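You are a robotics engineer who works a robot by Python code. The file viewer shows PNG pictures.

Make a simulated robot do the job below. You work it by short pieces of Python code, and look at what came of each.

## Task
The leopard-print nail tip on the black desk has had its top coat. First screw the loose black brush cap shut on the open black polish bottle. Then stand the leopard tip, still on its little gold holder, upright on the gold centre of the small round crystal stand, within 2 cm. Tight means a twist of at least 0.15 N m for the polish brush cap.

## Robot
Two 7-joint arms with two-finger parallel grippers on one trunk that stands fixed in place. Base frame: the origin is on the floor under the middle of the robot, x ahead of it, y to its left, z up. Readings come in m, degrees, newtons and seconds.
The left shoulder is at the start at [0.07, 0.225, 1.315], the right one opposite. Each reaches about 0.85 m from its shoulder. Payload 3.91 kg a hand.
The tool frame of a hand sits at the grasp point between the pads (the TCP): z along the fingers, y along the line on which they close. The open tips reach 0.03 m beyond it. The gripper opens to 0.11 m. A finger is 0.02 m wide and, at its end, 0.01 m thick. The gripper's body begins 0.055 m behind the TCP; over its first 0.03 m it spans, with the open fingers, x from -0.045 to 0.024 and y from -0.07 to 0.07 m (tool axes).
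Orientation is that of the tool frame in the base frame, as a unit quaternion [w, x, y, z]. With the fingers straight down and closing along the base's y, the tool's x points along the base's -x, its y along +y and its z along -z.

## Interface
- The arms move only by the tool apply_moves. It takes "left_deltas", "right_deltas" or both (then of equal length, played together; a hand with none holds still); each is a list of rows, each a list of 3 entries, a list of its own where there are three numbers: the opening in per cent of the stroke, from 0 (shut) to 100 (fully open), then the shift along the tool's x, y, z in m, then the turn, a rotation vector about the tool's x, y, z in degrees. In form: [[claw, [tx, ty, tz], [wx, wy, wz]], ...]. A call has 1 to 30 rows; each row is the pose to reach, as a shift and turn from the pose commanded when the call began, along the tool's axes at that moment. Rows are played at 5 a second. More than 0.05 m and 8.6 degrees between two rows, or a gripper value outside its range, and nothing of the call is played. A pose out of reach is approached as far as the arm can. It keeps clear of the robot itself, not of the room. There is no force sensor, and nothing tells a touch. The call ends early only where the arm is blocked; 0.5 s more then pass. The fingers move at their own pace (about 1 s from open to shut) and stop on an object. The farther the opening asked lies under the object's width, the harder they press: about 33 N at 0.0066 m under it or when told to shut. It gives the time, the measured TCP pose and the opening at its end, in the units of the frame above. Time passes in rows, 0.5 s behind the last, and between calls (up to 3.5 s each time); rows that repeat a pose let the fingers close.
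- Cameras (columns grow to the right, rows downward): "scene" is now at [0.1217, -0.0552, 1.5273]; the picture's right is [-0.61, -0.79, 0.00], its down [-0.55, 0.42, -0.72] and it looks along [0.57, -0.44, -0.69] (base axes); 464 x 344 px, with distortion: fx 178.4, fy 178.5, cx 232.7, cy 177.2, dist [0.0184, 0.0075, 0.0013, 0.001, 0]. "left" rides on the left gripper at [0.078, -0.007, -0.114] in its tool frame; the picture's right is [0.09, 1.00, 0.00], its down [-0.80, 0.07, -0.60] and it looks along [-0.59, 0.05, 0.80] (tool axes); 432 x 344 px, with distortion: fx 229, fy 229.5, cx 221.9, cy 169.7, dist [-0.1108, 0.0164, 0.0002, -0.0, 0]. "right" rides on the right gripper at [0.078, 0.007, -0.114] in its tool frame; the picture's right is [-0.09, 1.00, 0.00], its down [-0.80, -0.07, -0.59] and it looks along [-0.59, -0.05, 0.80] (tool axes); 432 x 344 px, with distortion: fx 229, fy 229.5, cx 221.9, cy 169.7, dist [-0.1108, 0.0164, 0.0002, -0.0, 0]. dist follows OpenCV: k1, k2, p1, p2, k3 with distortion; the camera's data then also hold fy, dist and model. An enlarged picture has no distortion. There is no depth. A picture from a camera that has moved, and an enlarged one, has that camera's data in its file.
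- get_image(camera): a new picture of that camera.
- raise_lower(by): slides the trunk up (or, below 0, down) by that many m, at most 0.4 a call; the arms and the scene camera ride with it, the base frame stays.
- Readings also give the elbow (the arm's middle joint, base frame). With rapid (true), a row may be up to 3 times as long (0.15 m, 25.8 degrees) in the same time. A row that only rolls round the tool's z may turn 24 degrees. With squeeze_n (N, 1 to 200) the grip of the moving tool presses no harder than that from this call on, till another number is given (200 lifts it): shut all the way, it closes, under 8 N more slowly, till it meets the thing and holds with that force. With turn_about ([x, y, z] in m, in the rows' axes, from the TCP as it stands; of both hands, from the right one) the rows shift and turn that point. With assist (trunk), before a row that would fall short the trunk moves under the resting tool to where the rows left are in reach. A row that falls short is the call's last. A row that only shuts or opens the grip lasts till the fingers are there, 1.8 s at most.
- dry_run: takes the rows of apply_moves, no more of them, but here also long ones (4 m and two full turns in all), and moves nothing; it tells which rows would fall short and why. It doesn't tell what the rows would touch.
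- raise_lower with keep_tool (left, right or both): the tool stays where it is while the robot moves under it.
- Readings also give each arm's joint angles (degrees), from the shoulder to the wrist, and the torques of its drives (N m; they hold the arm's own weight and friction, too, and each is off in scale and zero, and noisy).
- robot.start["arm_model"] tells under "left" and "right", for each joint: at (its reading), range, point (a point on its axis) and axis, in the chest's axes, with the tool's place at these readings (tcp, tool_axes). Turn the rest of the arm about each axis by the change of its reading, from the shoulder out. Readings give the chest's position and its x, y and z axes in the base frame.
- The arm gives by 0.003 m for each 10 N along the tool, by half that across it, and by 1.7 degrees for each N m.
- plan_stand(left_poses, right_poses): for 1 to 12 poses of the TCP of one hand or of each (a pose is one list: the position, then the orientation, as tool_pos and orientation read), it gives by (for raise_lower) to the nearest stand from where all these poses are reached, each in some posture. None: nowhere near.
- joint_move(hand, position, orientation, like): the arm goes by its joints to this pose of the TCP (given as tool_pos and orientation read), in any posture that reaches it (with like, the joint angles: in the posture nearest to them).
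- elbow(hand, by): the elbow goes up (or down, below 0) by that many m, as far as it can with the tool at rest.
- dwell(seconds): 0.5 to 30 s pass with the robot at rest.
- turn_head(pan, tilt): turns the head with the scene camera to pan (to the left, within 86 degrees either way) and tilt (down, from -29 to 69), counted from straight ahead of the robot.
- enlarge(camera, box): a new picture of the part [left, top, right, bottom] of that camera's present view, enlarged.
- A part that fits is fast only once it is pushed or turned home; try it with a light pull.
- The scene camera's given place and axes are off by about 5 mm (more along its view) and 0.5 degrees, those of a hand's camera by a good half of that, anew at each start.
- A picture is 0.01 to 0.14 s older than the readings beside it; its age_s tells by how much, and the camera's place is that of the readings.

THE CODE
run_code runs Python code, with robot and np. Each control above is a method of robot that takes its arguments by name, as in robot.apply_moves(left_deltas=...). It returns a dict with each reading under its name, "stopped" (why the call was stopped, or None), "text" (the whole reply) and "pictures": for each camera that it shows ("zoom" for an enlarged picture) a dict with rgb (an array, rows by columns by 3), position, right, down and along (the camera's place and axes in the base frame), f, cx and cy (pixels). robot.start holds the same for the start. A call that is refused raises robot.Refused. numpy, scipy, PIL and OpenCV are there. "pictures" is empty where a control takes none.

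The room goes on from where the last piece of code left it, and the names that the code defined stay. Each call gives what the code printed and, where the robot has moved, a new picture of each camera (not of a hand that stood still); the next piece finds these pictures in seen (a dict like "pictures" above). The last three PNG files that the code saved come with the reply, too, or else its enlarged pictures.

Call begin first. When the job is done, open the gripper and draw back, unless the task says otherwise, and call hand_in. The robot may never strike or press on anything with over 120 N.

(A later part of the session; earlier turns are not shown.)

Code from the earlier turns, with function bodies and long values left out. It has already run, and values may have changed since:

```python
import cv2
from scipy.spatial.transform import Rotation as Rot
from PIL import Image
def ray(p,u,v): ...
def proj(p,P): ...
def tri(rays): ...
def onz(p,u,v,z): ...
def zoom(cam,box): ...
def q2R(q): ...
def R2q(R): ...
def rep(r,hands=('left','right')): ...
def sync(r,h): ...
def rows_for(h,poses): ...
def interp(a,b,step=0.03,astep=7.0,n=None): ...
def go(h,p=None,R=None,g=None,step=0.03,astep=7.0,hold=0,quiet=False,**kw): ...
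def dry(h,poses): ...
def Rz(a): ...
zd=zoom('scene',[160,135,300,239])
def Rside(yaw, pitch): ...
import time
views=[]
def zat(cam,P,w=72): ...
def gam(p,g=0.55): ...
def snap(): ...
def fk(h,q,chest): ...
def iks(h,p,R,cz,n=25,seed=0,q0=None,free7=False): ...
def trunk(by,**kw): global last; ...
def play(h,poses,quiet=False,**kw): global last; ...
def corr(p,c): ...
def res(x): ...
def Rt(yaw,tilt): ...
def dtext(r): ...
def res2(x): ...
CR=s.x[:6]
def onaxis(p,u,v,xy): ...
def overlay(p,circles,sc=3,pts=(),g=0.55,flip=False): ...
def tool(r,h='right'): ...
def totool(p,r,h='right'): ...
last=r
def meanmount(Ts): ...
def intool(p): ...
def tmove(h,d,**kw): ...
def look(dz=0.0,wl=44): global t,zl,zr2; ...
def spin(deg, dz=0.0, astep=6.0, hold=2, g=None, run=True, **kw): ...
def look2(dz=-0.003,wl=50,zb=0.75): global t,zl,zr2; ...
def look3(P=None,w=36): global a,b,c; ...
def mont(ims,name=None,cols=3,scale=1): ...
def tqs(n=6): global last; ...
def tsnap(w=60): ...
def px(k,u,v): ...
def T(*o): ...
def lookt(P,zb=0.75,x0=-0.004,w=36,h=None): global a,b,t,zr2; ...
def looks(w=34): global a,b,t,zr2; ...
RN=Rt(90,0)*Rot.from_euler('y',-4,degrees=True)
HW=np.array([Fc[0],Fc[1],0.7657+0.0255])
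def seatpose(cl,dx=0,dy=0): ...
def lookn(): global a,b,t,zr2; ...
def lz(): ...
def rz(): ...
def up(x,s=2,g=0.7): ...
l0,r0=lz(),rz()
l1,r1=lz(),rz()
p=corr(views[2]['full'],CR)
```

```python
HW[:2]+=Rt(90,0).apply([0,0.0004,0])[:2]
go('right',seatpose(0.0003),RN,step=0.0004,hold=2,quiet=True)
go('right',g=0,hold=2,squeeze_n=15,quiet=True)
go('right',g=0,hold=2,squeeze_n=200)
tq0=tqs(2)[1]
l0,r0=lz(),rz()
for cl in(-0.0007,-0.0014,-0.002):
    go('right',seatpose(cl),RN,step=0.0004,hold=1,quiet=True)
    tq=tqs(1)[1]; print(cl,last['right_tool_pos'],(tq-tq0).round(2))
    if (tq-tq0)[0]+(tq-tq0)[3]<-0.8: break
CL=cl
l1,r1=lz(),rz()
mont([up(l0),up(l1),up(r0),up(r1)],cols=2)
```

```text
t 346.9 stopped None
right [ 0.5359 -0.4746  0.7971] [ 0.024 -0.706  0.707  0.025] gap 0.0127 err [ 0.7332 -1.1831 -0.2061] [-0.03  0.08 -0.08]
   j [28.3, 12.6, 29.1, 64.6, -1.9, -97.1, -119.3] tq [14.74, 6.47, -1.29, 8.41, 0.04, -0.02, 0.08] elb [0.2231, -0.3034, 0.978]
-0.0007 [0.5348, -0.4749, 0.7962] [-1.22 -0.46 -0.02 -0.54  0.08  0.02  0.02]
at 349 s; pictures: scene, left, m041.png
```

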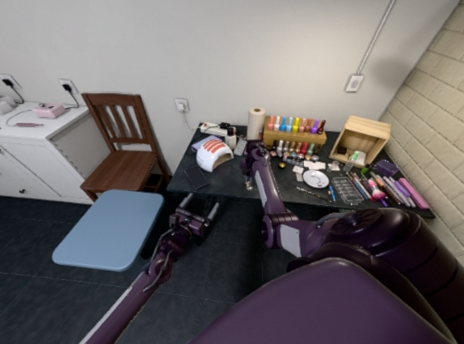

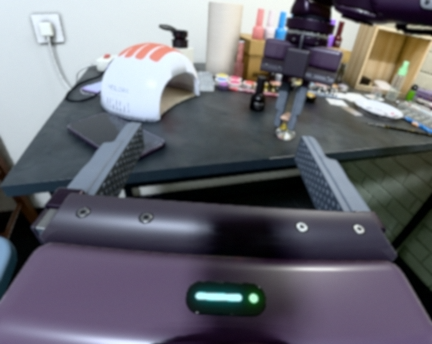

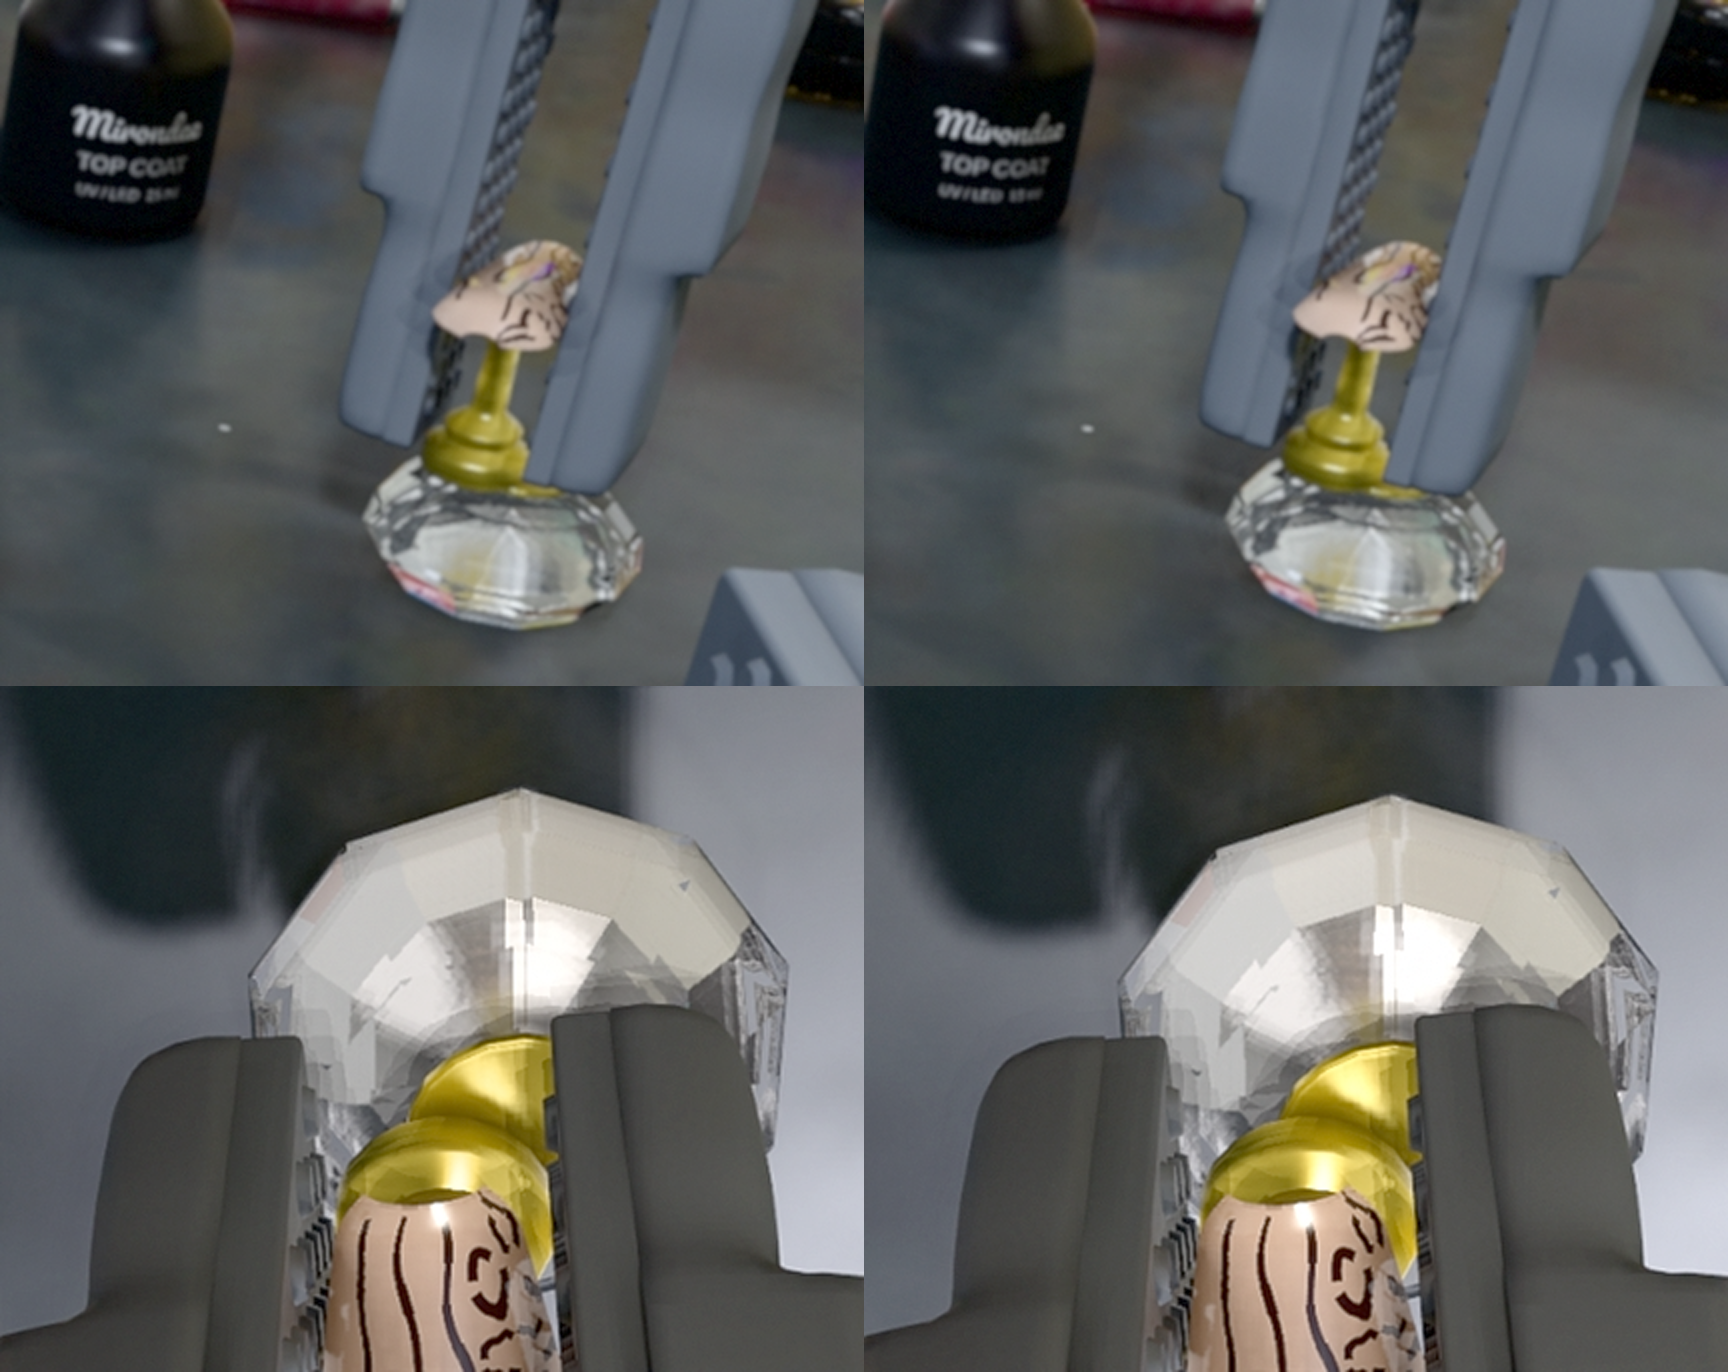

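```python
HW[0]+=0.004
go('right',seatpose(CL),RN,step=0.0006,hold=1)
tq=tqs(1)[1]; print((tq-tq0).round(2))
l0,r0=l1,r1
l1,r1=lz(),rz()
mont([up(l0),up(l1),up(r0),up(r1)],cols=2)
```

```text
t 351.1 stopped None
right [ 0.5403 -0.4741  0.797 ] [ 0.024 -0.706  0.707  0.026] gap 0.0127 err [ 1.1332 -0.6831  0.6939] [ 0.05  0.16 -0.08]
   j [29.2, 12.9, 28.7, 63.1, -1.9, -96.6, -119.1] tq [14.98, 6.81, -1.0, 7.92, -0.06, 0.06, 0.04] elb [0.225, -0.3036, 0.9804]
[-0.62 -0.58 -0.1   0.08  0.04  0.    0.02]
at 352 s; pictures: scene, right, m042.png
```

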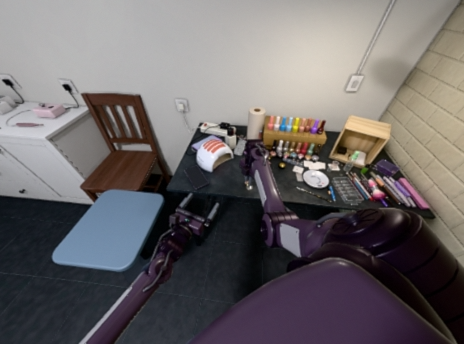

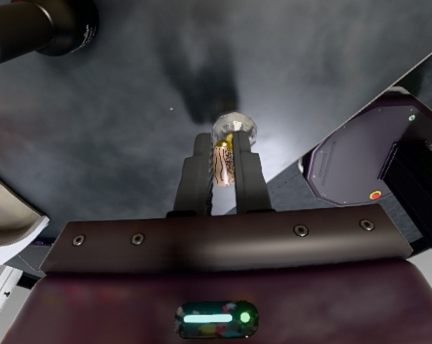

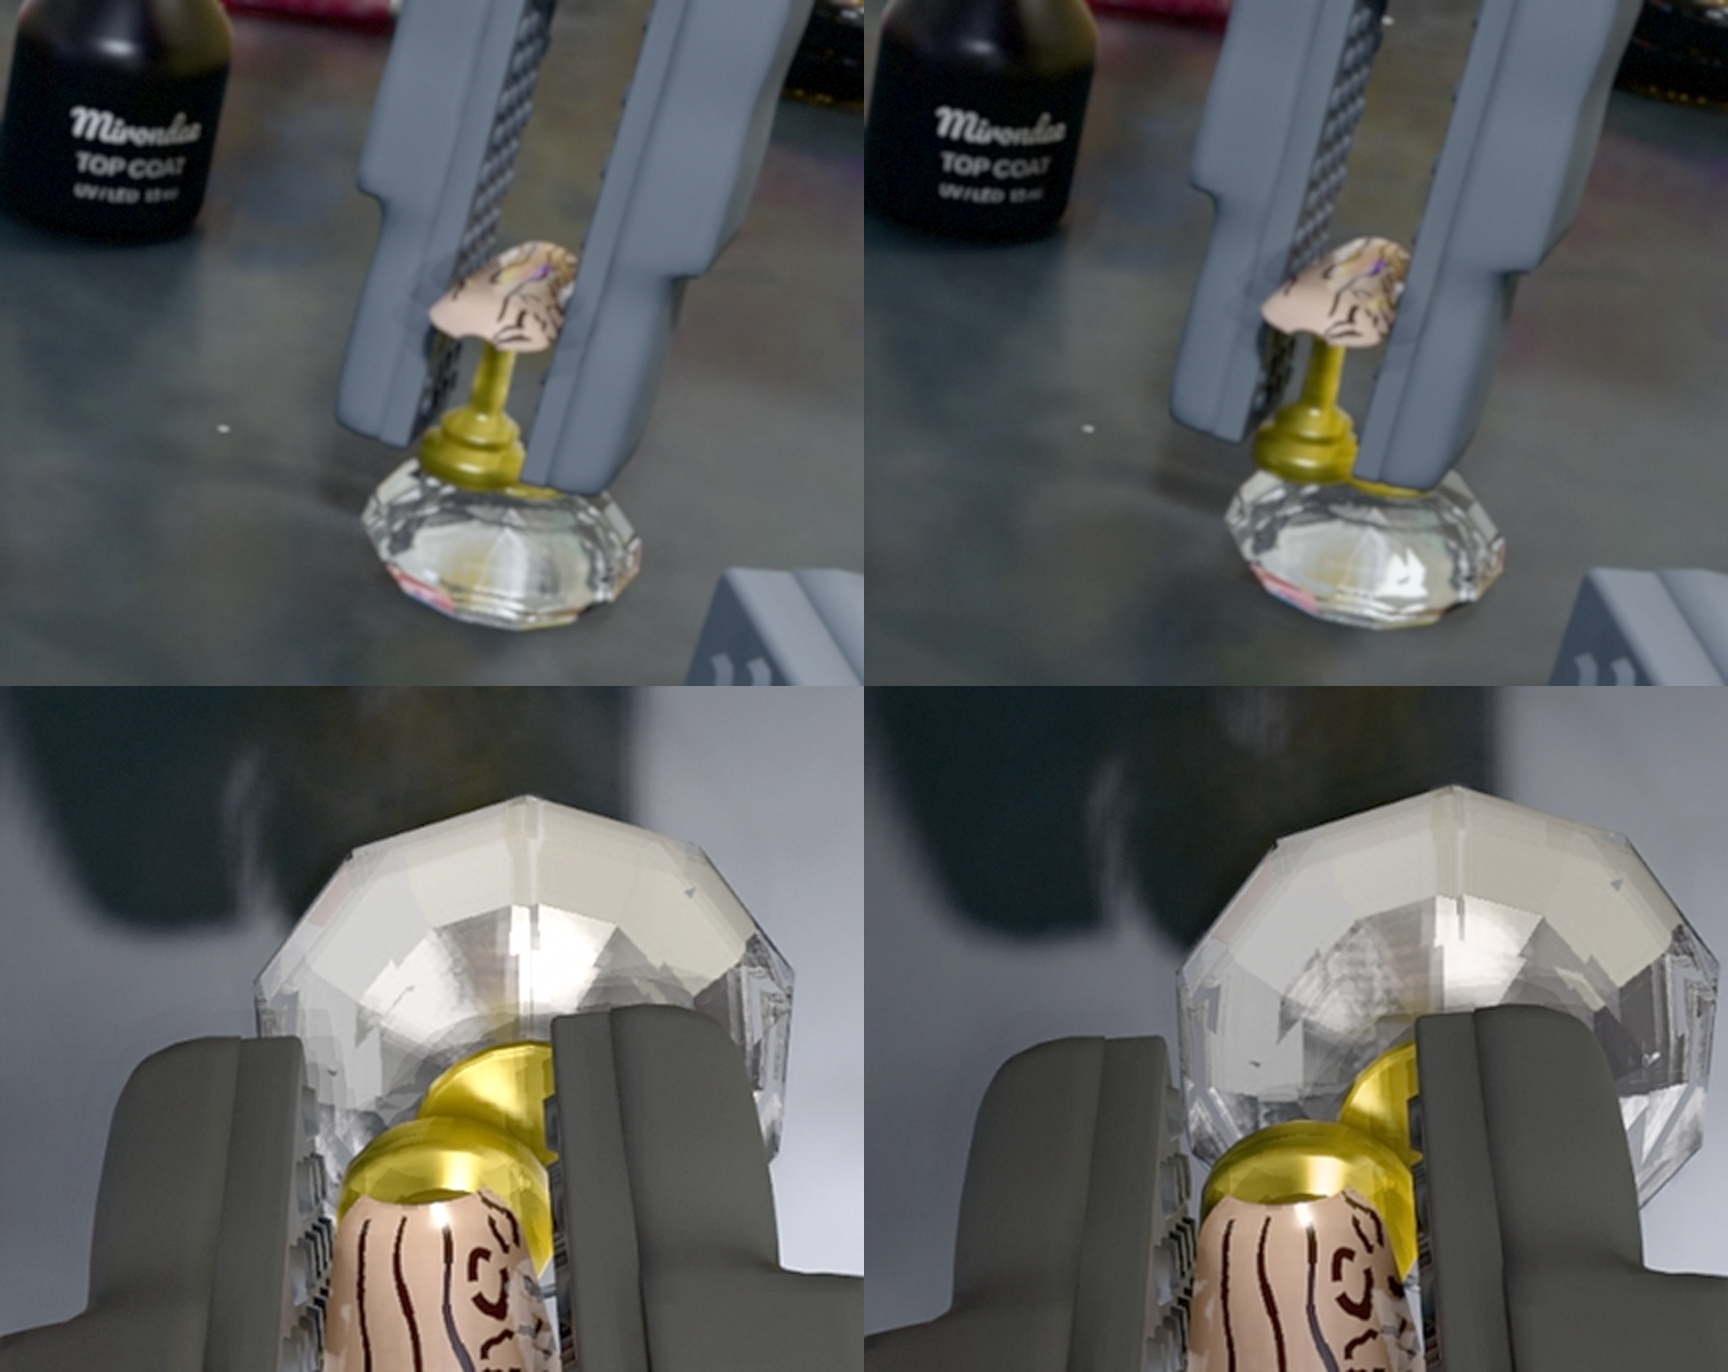

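```python
HW[0]+=0.005
go('right',seatpose(CL),RN,step=0.0007,hold=1)
l0,r0=lz(),rz()
HW[0]+=0.004
go('right',seatpose(CL+0.003),RN,step=0.0007,hold=2)
l1,r1=lz(),rz()
mont([up(l0),up(l1),up(r0),up(r1)],cols=2)
```

```text
t 353.8 stopped None
right [ 0.5458 -0.4751  0.7959] [ 0.024 -0.706  0.707  0.025] gap 0.0127 err [ 1.6332 -1.6831 -0.4061] [-0.03  0.08 -0.08]
   j [30.2, 13.3, 28.2, 61.5, -1.9, -96.0, -118.8] tq [14.57, 6.14, -0.94, 8.78, 0.04, -0.01, 0.05] elb [0.2312, -0.3, 0.9806]
t 355.9 stopped None
right [ 0.5483 -0.4723  0.8004] [ 0.024 -0.706  0.707  0.025] gap 0.0127 err [0.1332 1.1169 1.0939] [-0.03  0.08 -0.08]
   j [30.9, 13.4, 27.8, 61.0, -1.9, -96.1, -118.5] tq [15.05, 6.66, -0.96, 8.66, 0.02, 0.02, 0.04] elb [0.2331, -0.3053, 0.9831]
at 356 s; pictures: scene, right, m043.png
```

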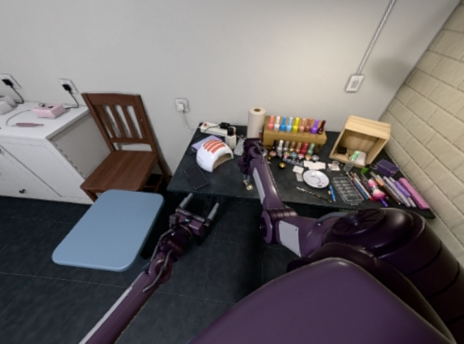

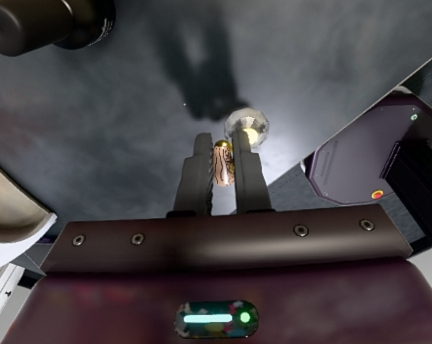

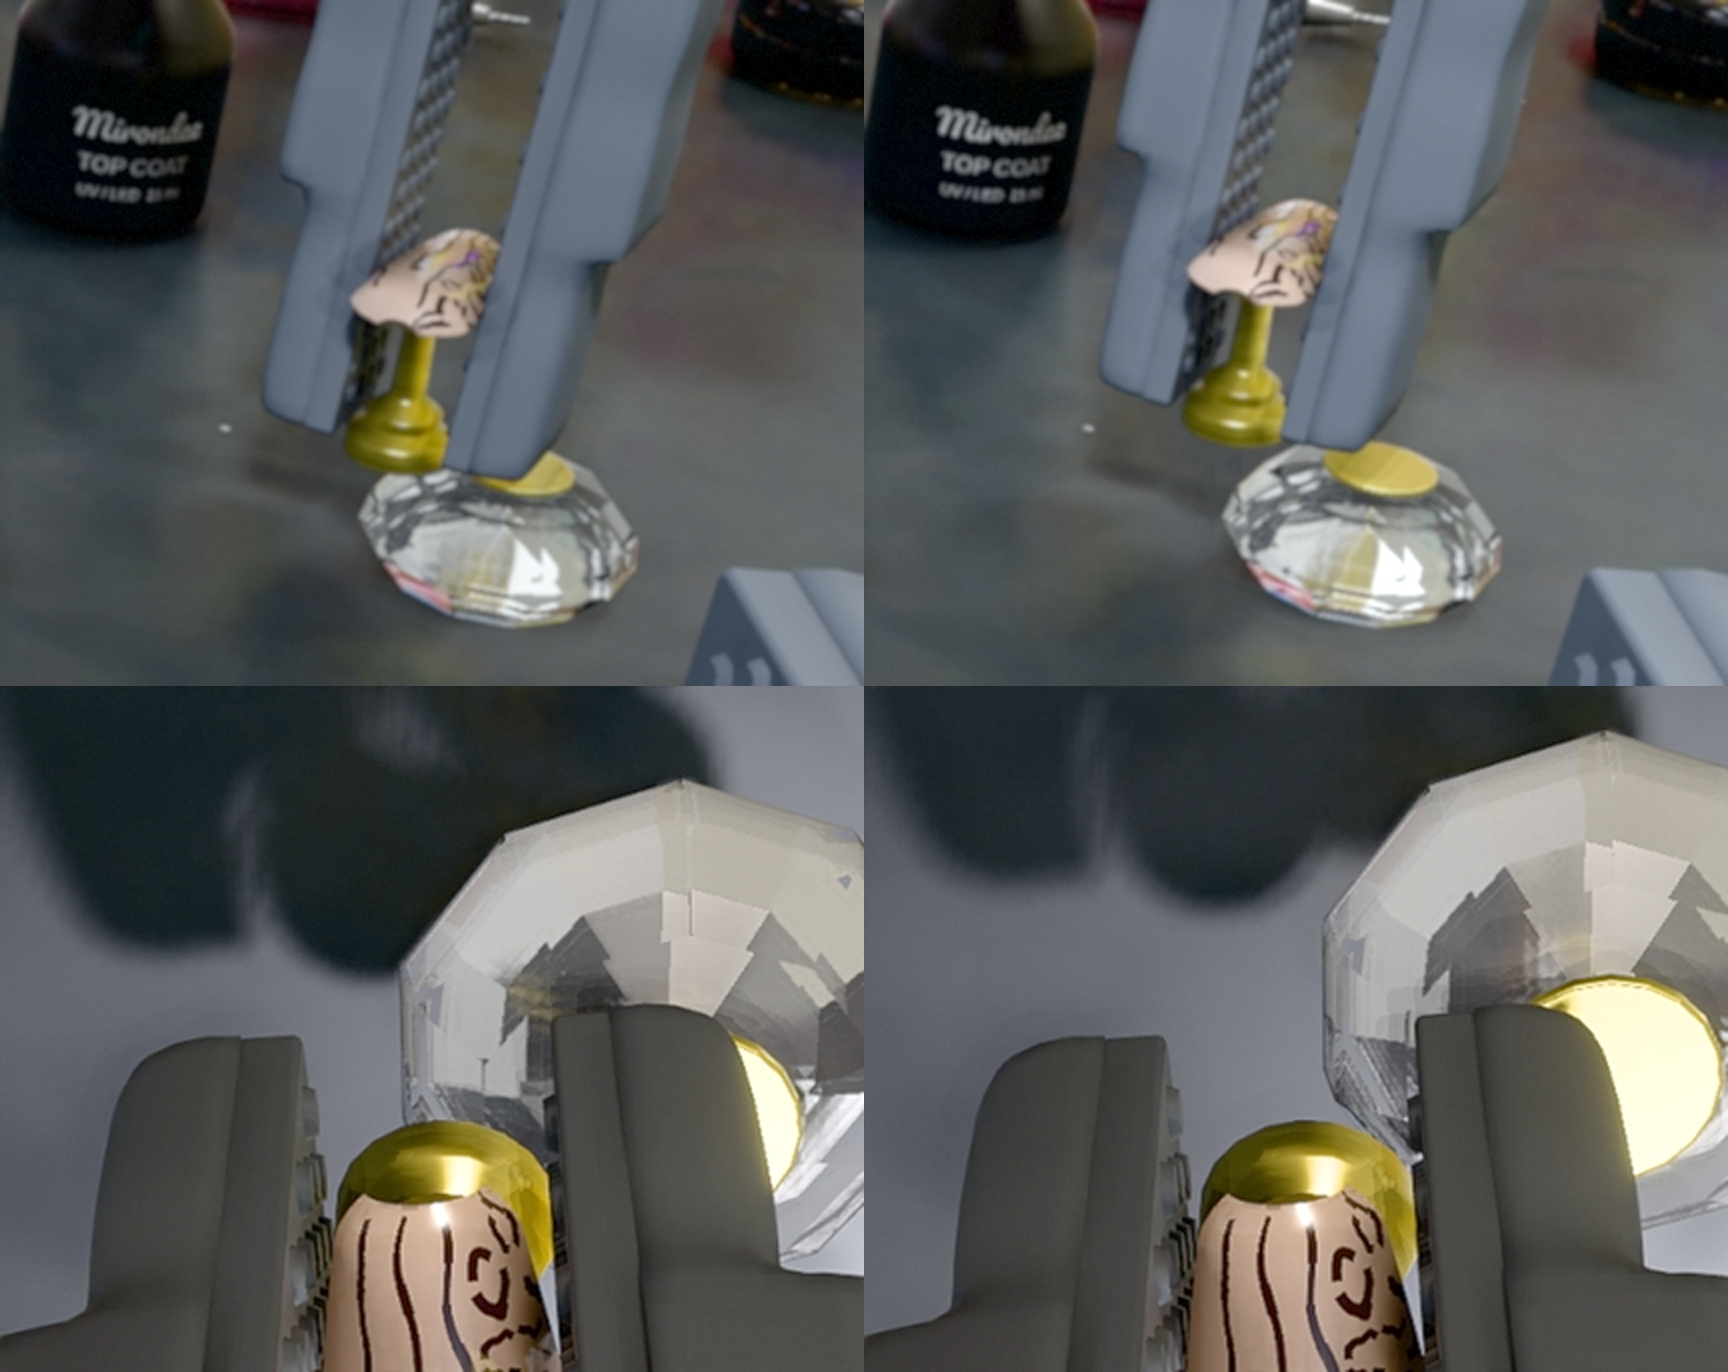

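```python
go('right',seatpose(0.008),RN,step=0.002,quiet=True)
HW_stand=HW.copy()
HW=np.array([0.585,-0.465,HW[2]])
go('right',seatpose(0.008),RN,step=0.005,quiet=True)
HW[2]-=0.0157
go('right',seatpose(0.003),RN,step=0.003,hold=2)
pl=robot.get_image(camera='left')['pictures']['left']; u,v=proj(pl,[0.585,-0.465,0.760])
LB=[int(u)-24,int(v)-19,int(u)+24,int(v)+19]
tq0=tqs(2)[1]
l0,r0=lz(),rz()
for cl in(0.002,0.0013,0.0006,0,-0.0006,-0.0012,-0.0018):
    go('right',seatpose(cl),RN,step=0.0005,hold=1,quiet=True)
    tq=tqs(1)[1]; print(cl,last['right_tool_pos'],(tq-tq0).round(2))
    if (tq-tq0)[0]+(tq-tq0)[3]<-1.0: break
CL=cl
l1,r1=lz(),rz()
mont([up(l0),up(l1),up(r0),up(r1)],cols=2)
```

```text
t 361.4 stopped None
right [ 0.5871 -0.4692  0.7842] [ 0.024 -0.706  0.707  0.025] gap 0.0127 err [ 2.1     0.2158 -0.1061] [-0.03  0.08 -0.08]
   j [38.9, 15.9, 23.9, 46.0, -2.1, -89.2, -116.1] tq [17.24, 5.96, -1.03, 8.65, 0.05, -0.04, 0.07] elb [0.2627, -0.3182, 1.0138]
0.002 [0.5865, -0.4694, 0.7837] [ 0.11  0.43 -0.02  0.09 -0.01  0.   -0.01]
0.0013 [0.5862, -0.4693, 0.7831] [-0.02 -0.06 -0.04  0.01 -0.01  0.    0.02]
0.0006 [0.5863, -0.4693, 0.7831] [ 0.02  0.25  0.02  0.    0.02 -0.01  0.01]
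0 [0.5864, -0.4681, 0.7825] [-0.05 -0.01 -0.1  -0.02  0.02  0.01  0.01]
-0.0006 [0.5862, -0.4681, 0.7824] [-0.68 -0.34 -0.05 -0.47 -0.01 -0.11  0.02]
at 369 s; pictures: scene, right, m044.png
```

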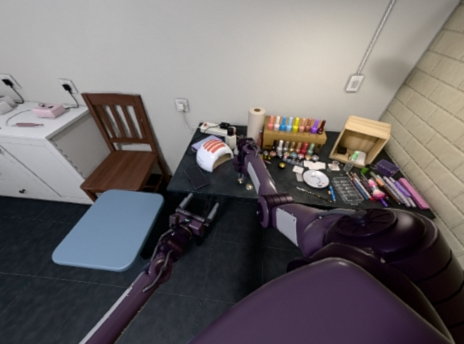

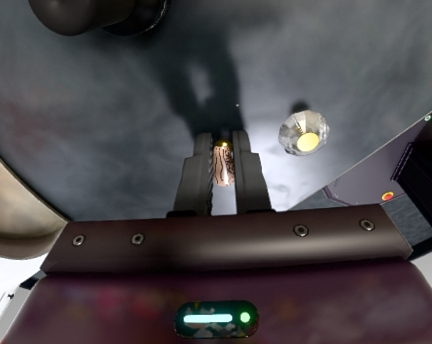

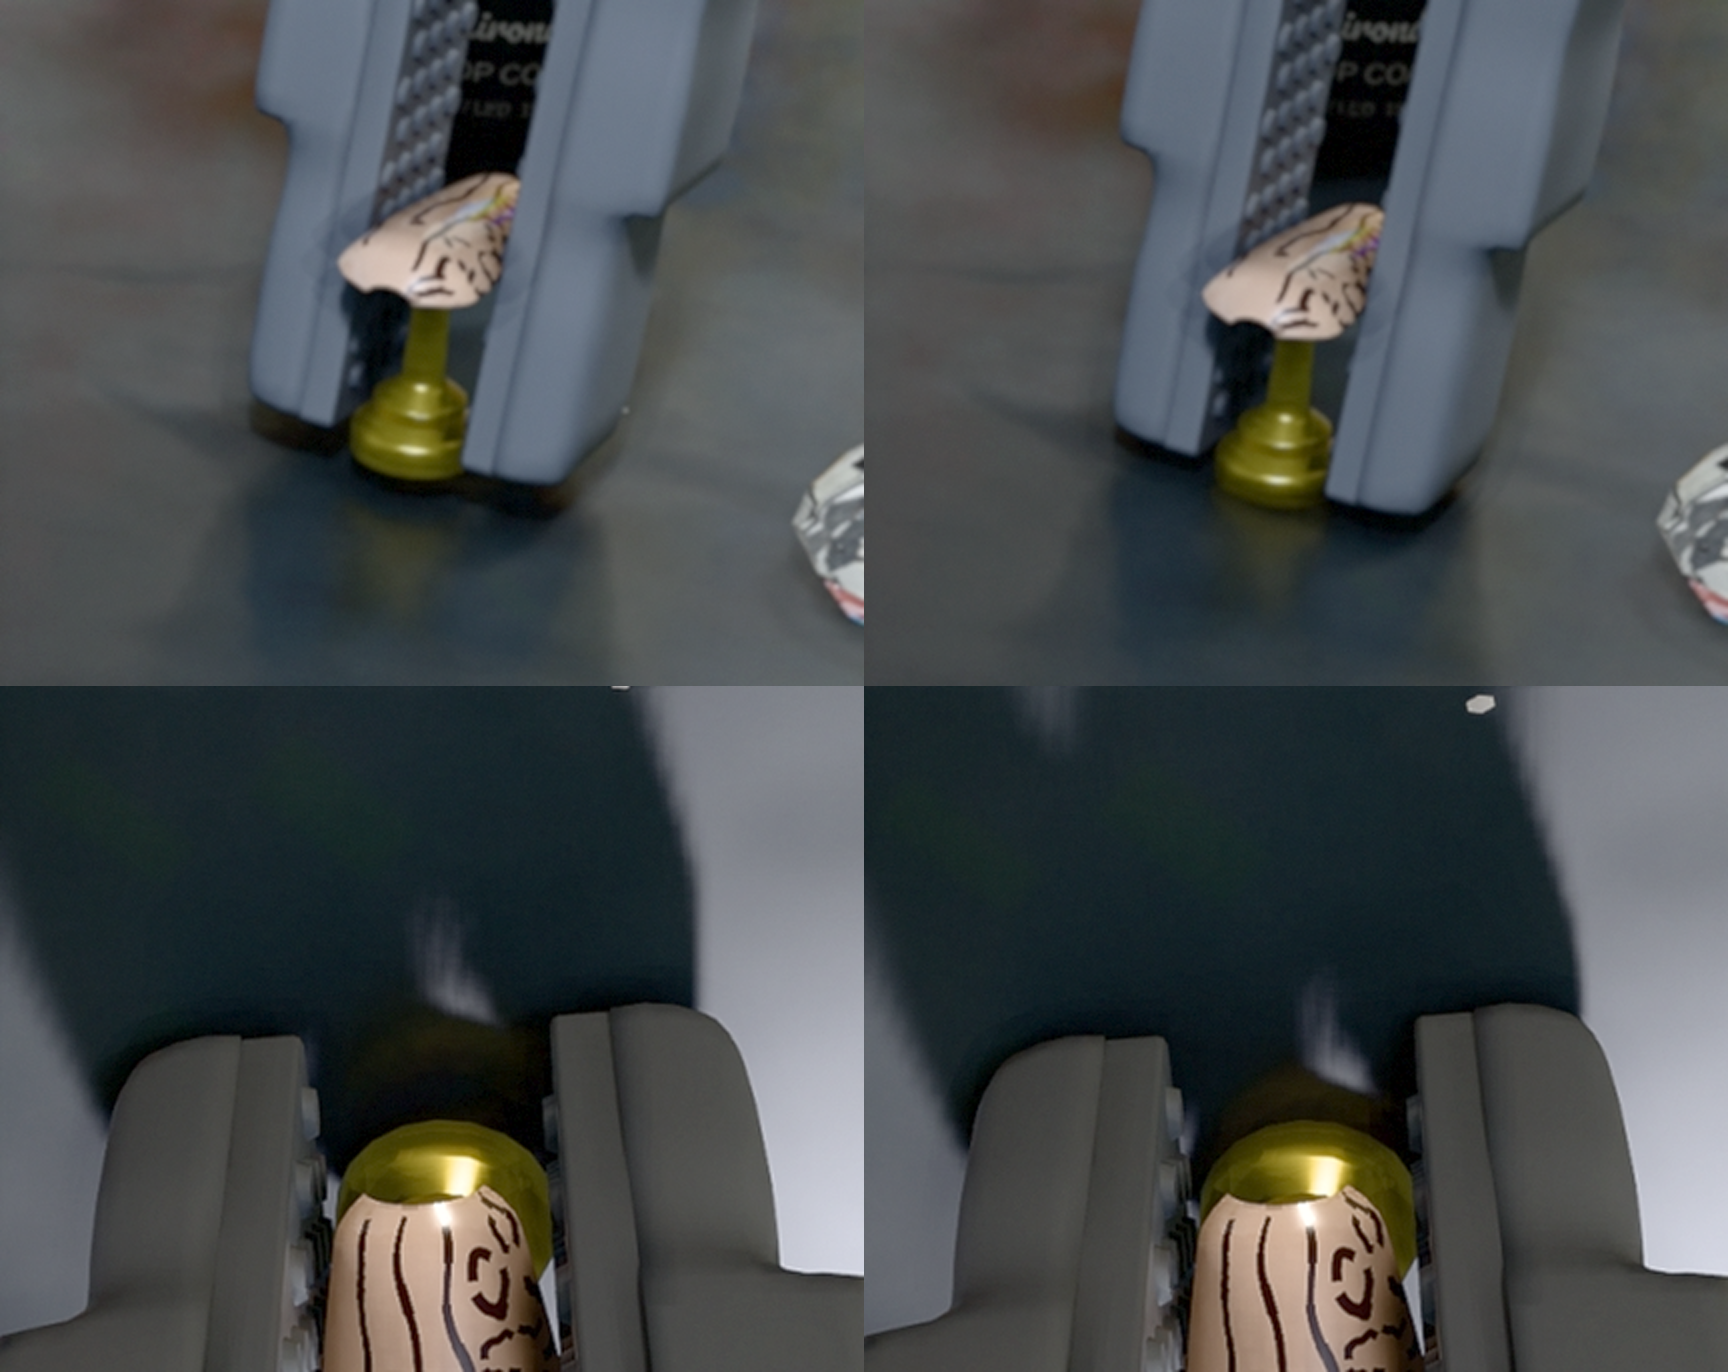

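```python
go('right',g=0,hold=3,squeeze_n=8)
go('right',seatpose(-0.0014),RN,step=0.0004,hold=2,quiet=True)
tq=tqs(2)[1]; print((tq-tq0).round(2))
l0,r0=lz(),rz()
go('right',seatpose(0.0035),RN,step=0.0005,hold=2)
l1,r1=lz(),rz()
mont([up(l0),up(l1),up(r0),up(r1)],cols=2)
```

```text
t 369.5 stopped None
right [ 0.5851 -0.4696  0.7811] [ 0.024 -0.706  0.707  0.026] gap 0.0131 err [ 0.1    -0.1842  0.3939] [ 0.05  0.16 -0.08]
   j [39.0, 16.0, 24.0, 45.3, -2.2, -88.7, -116.0] tq [16.63, 5.55, -0.93, 8.73, 0.06, -0.02, 0.08] elb [0.2639, -0.3172, 1.0133]
[-0.21  0.16 -0.03 -0.23  0.02  0.02  0.01]
t 373.9 stopped None
right [ 0.5877 -0.4694  0.7859] [ 0.024 -0.706  0.707  0.025] gap 0.0131 err [2.7    0.0158 1.0939] [-0.03  0.08 -0.08]
   j [38.9, 16.0, 24.0, 46.1, -2.3, -89.3, -116.0] tq [16.72, 5.52, -1.08, 8.5, 0.03, -0.04, 0.07] elb [0.2639, -0.3172, 1.0133]
at 374 s; pictures: scene, right, m045.png
```

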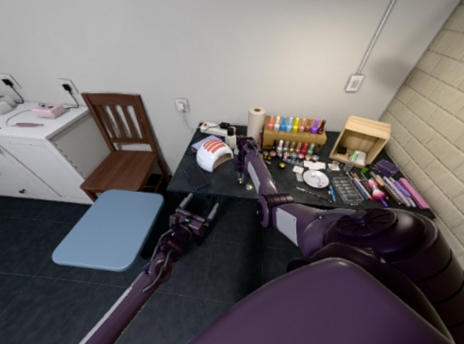

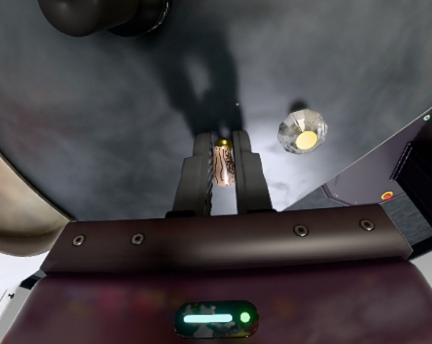

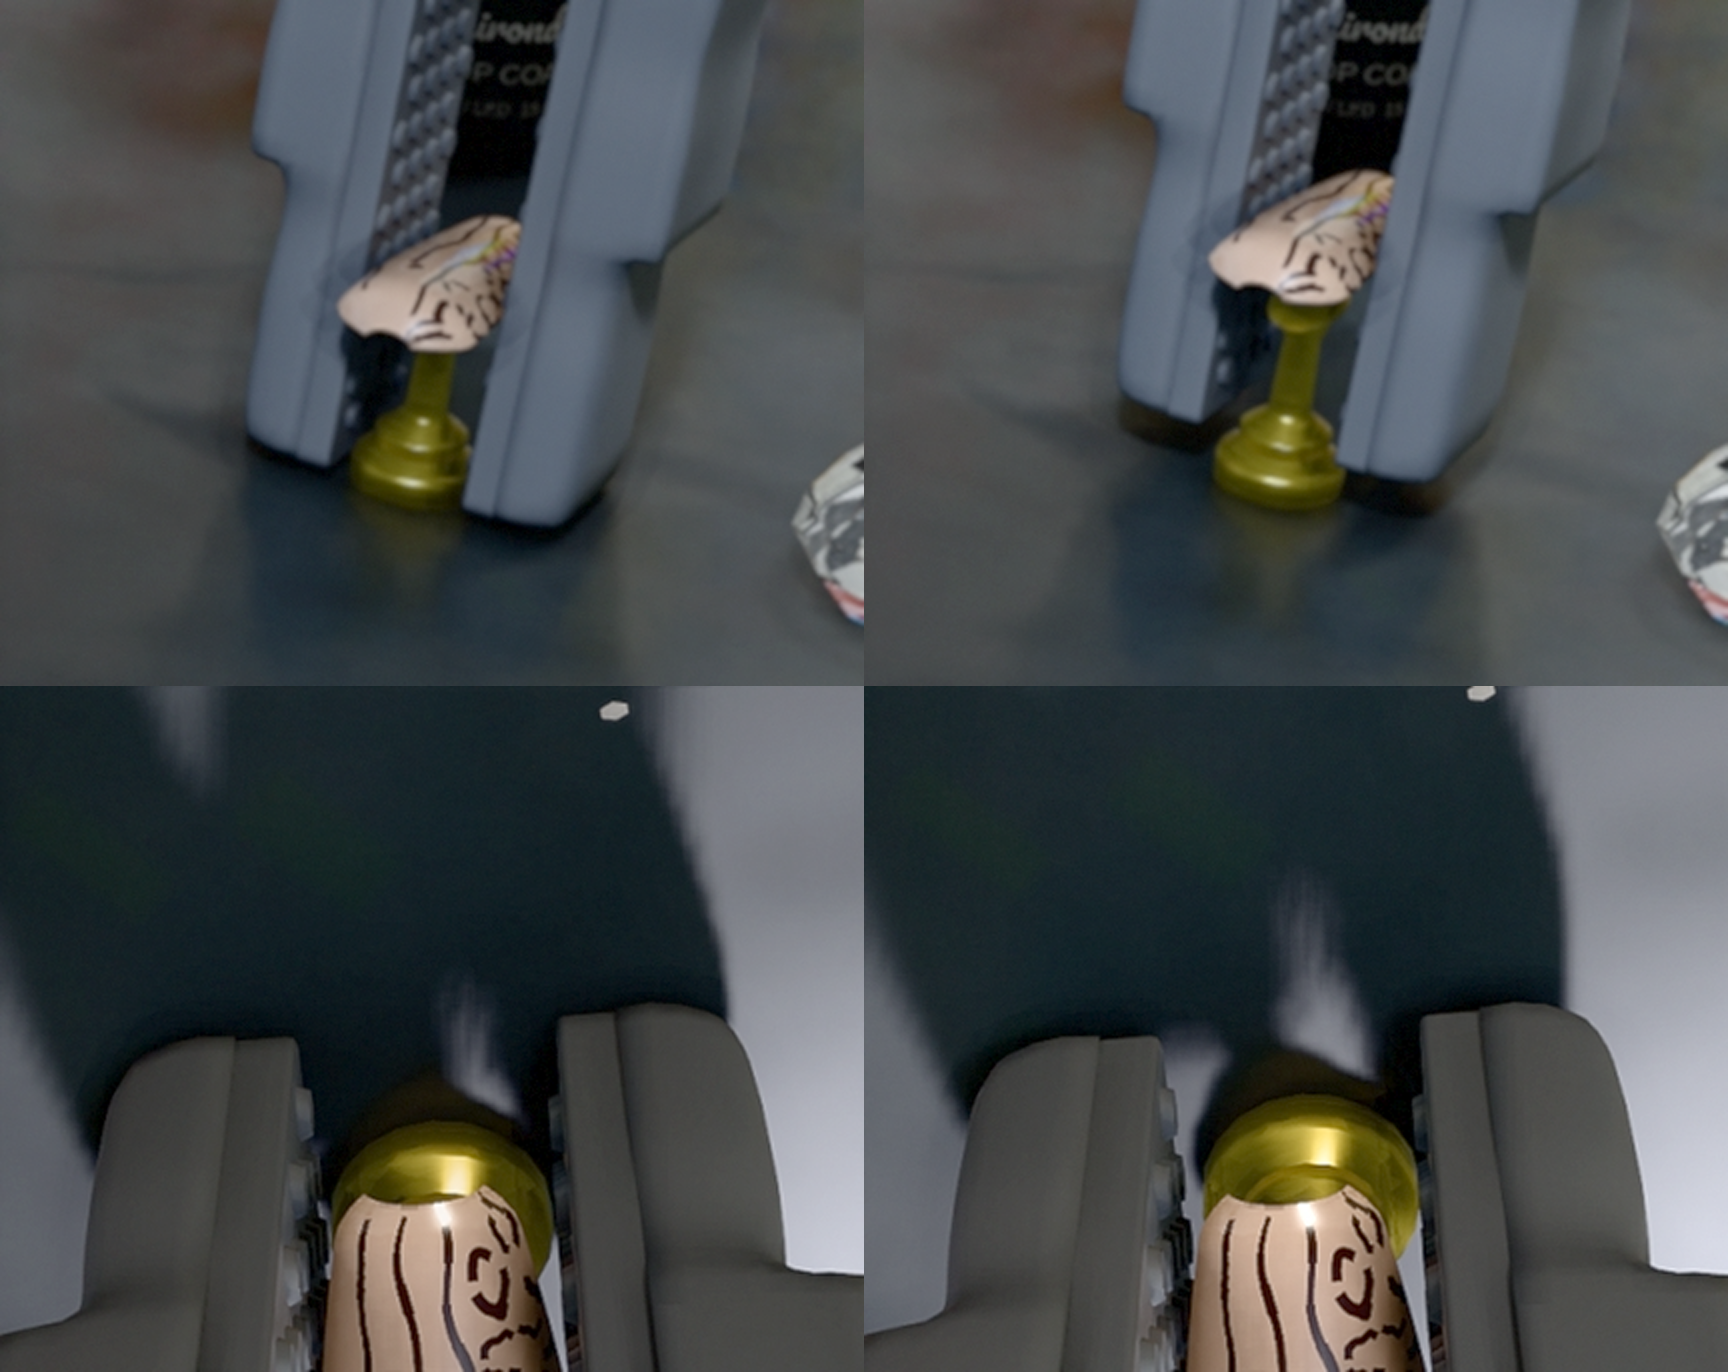

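```python
go('right',g=0,hold=2,squeeze_n=14,quiet=True)
RN=Rt(90,0)*Rot.from_euler('y',-2.5,degrees=True)
HW[:2]+=Rt(90,0).apply([-0.0004,0.0001,0])[:2]
go('right',seatpose(0.003),RN,step=0.001,astep=0.5,quiet=True)
for cl in(-0.001,-0.002,-0.003,-0.0037):
    go('right',seatpose(cl),RN,step=0.0005,hold=1,quiet=True)
    tq=tqs(2)[1]; print(cl,last['right_tool_pos'],(tq-tq0).round(2))
    if (tq-tq0)[3]<-1.7: break
robot.dwell(seconds=2)
l0,r0=lz(),rz()
go('right',seatpose(0.003),RN,step=0.0006,hold=2)
l1,r1=lz(),rz()
mont([up(l0),up(l1),up(r0),up(r1)],cols=2)
```

```text
-0.001 [0.5862, -0.4683, 0.7813] [-0.33 -0.09  0.12 -0.14  0.02  0.01 -0.01]
-0.002 [0.5859, -0.468, 0.7808] [-1.45 -0.24  0.12 -0.94  0.04  0.04 -0.  ]
-0.003 [0.5857, -0.4686, 0.7817] [-1.64 -0.51  0.02 -1.04  0.04  0.06  0.01]
-0.0037 [0.5857, -0.4686, 0.7816] [-2.3  -0.66  0.12 -1.51  0.03  0.18  0.  ]
t 389.6 stopped None
right [ 0.5852 -0.469   0.7848] [ 0.016 -0.706  0.708  0.015] gap 0.013 err [ 0.3    -0.1377  0.3803] [ 0.01 -0.08 -0.16]
   j [37.8, 15.8, 22.9, 47.7, -2.3, -89.0, -115.1] tq [16.53, 5.53, -0.8, 8.6, 0.04, -0.05, 0.07] elb [0.2618, -0.3167, 1.014]
at 390 s; pictures: scene, m046.png
```

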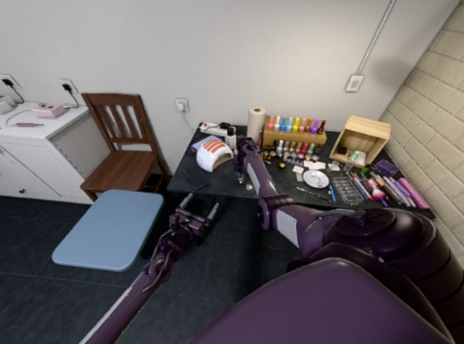

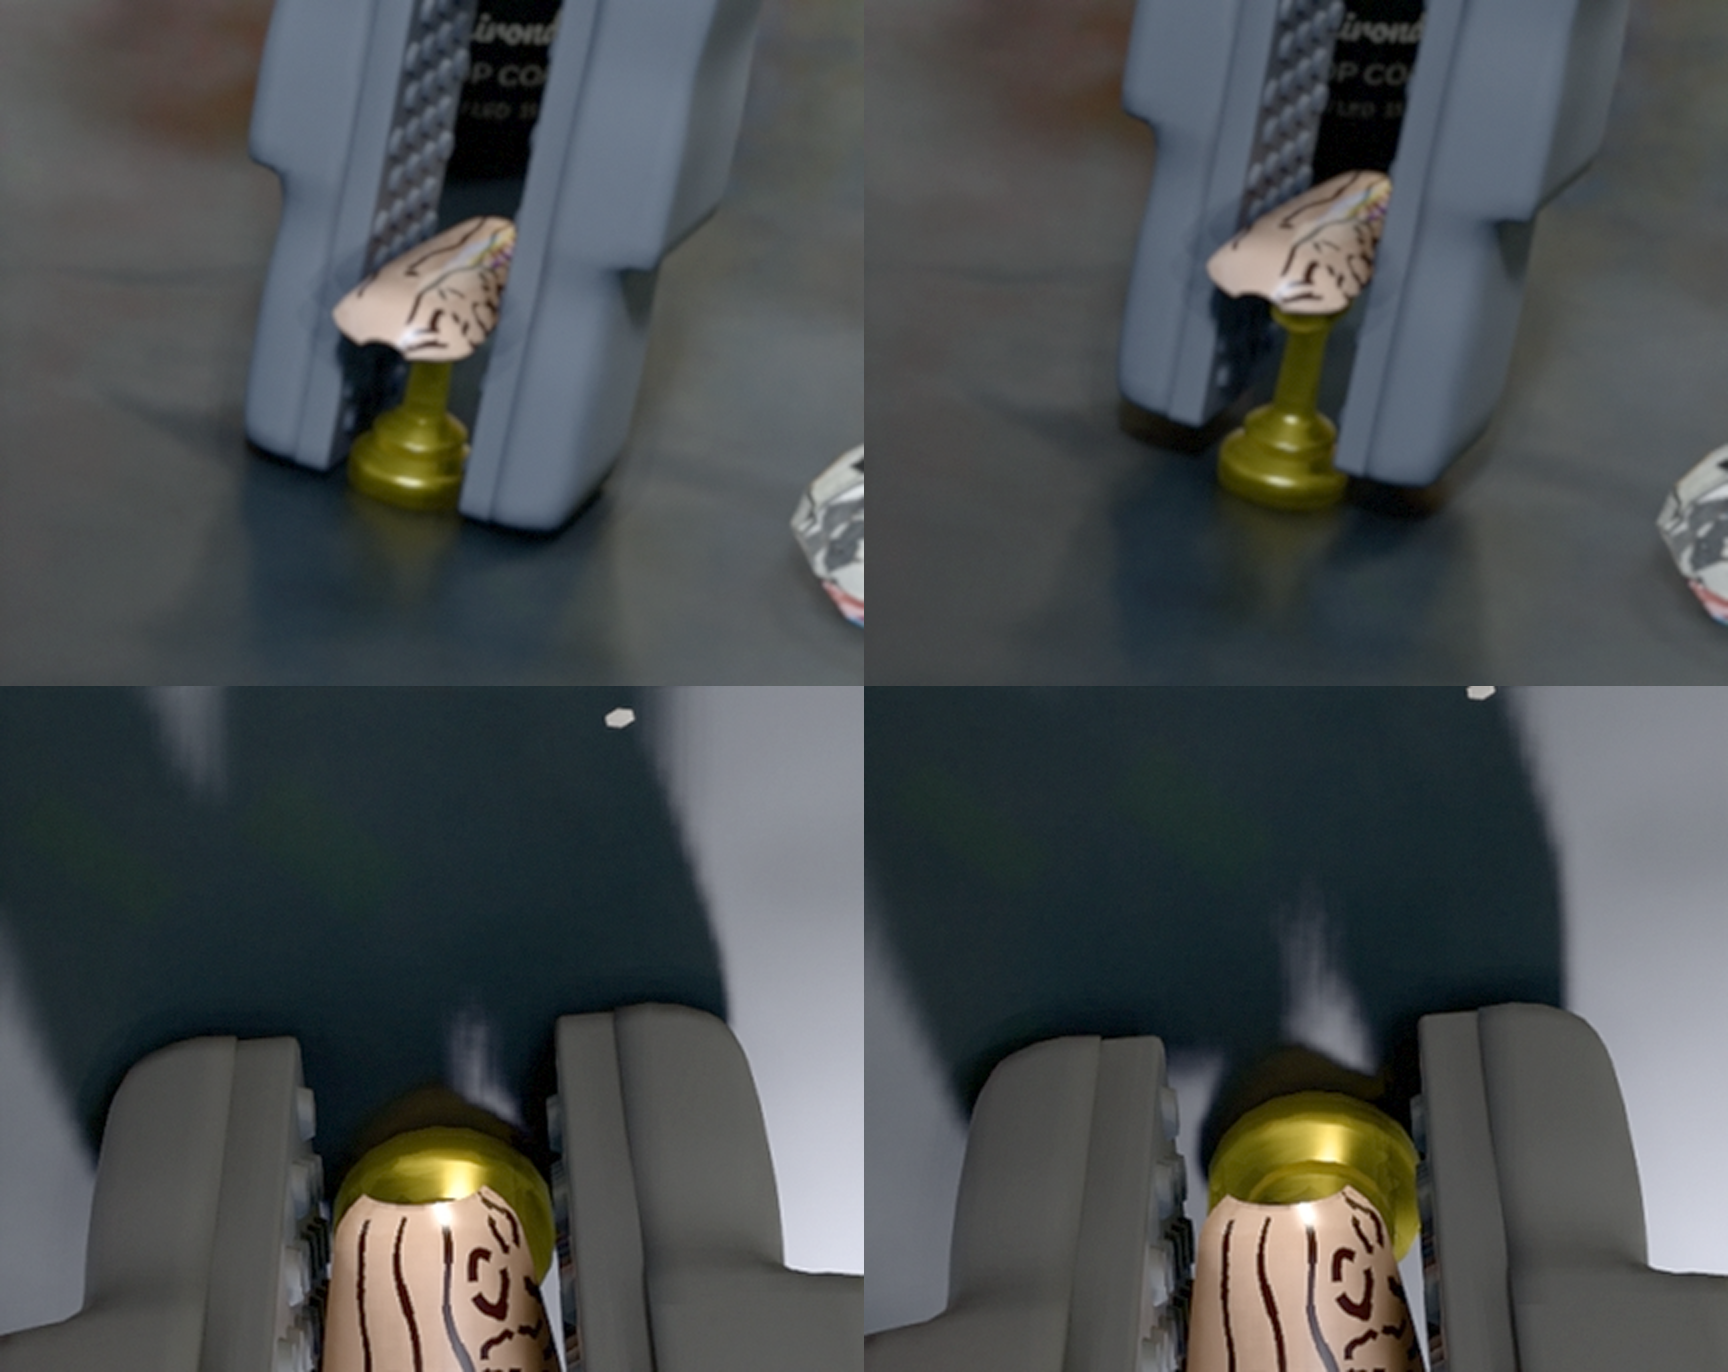

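```python
go('right',g=0,hold=2,squeeze_n=5,quiet=True)
RN=Rt(90,0)*Rot.from_euler('y',-5,degrees=True)
HW[:2]+=Rt(90,0).apply([0,0.0002,0])[:2]
go('right',seatpose(0.003),RN,step=0.001,astep=0.6,quiet=True)
go('right',seatpose(-0.0005),RN,step=0.0005,hold=2)
l0,r0=lz(),rz()
go('right',g=0,hold=3,squeeze_n=1.5)
go('right',g=16,hold=4)
l1,r1=lz(),rz()
mont([up(l0),up(l1),up(r0),up(r1)],cols=2)
```

```text
t 393.6 stopped None
right [ 0.5855 -0.4684  0.7809] [ 0.03  -0.706  0.707  0.031] gap 0.0132 err [0.8    0.7164 0.1718] [-0.06  0.08 -0.08]
   j [39.4, 16.1, 25.0, 44.6, -3.1, -88.7, -115.9] tq [16.62, 5.84, -1.02, 8.61, 0.03, 0.01, 0.07] elb [0.2628, -0.3159, 1.0179]
t 394.5 stopped None
right [ 0.5853 -0.4683  0.7804] [ 0.03  -0.705  0.708  0.033] gap 0.0134 err [ 0.6     0.8164 -0.3282] [ 0.11  0.25 -0.23]
   j [39.5, 16.1, 25.0, 44.4, -3.1, -88.7, -115.9] tq [17.1, 6.3, -1.05, 8.37, 0.03, -0.01, 0.05] elb [0.2628, -0.3159, 1.0179]
t 396.1 stopped None
right [ 0.5852 -0.4683  0.7809] [ 0.03  -0.705  0.708  0.033] gap 0.0174 err [0.5    0.8164 0.1718] [ 0.11  0.25 -0.23]
   j [39.5, 16.1, 25.0, 44.5, -3.1, -88.8, -115.9] tq [17.01, 6.12, -1.14, 8.54, 0.04, -0.03, 0.08] elb [0.2628, -0.3159, 1.0179]
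at 396 s; pictures: scene, right, m047.png
```

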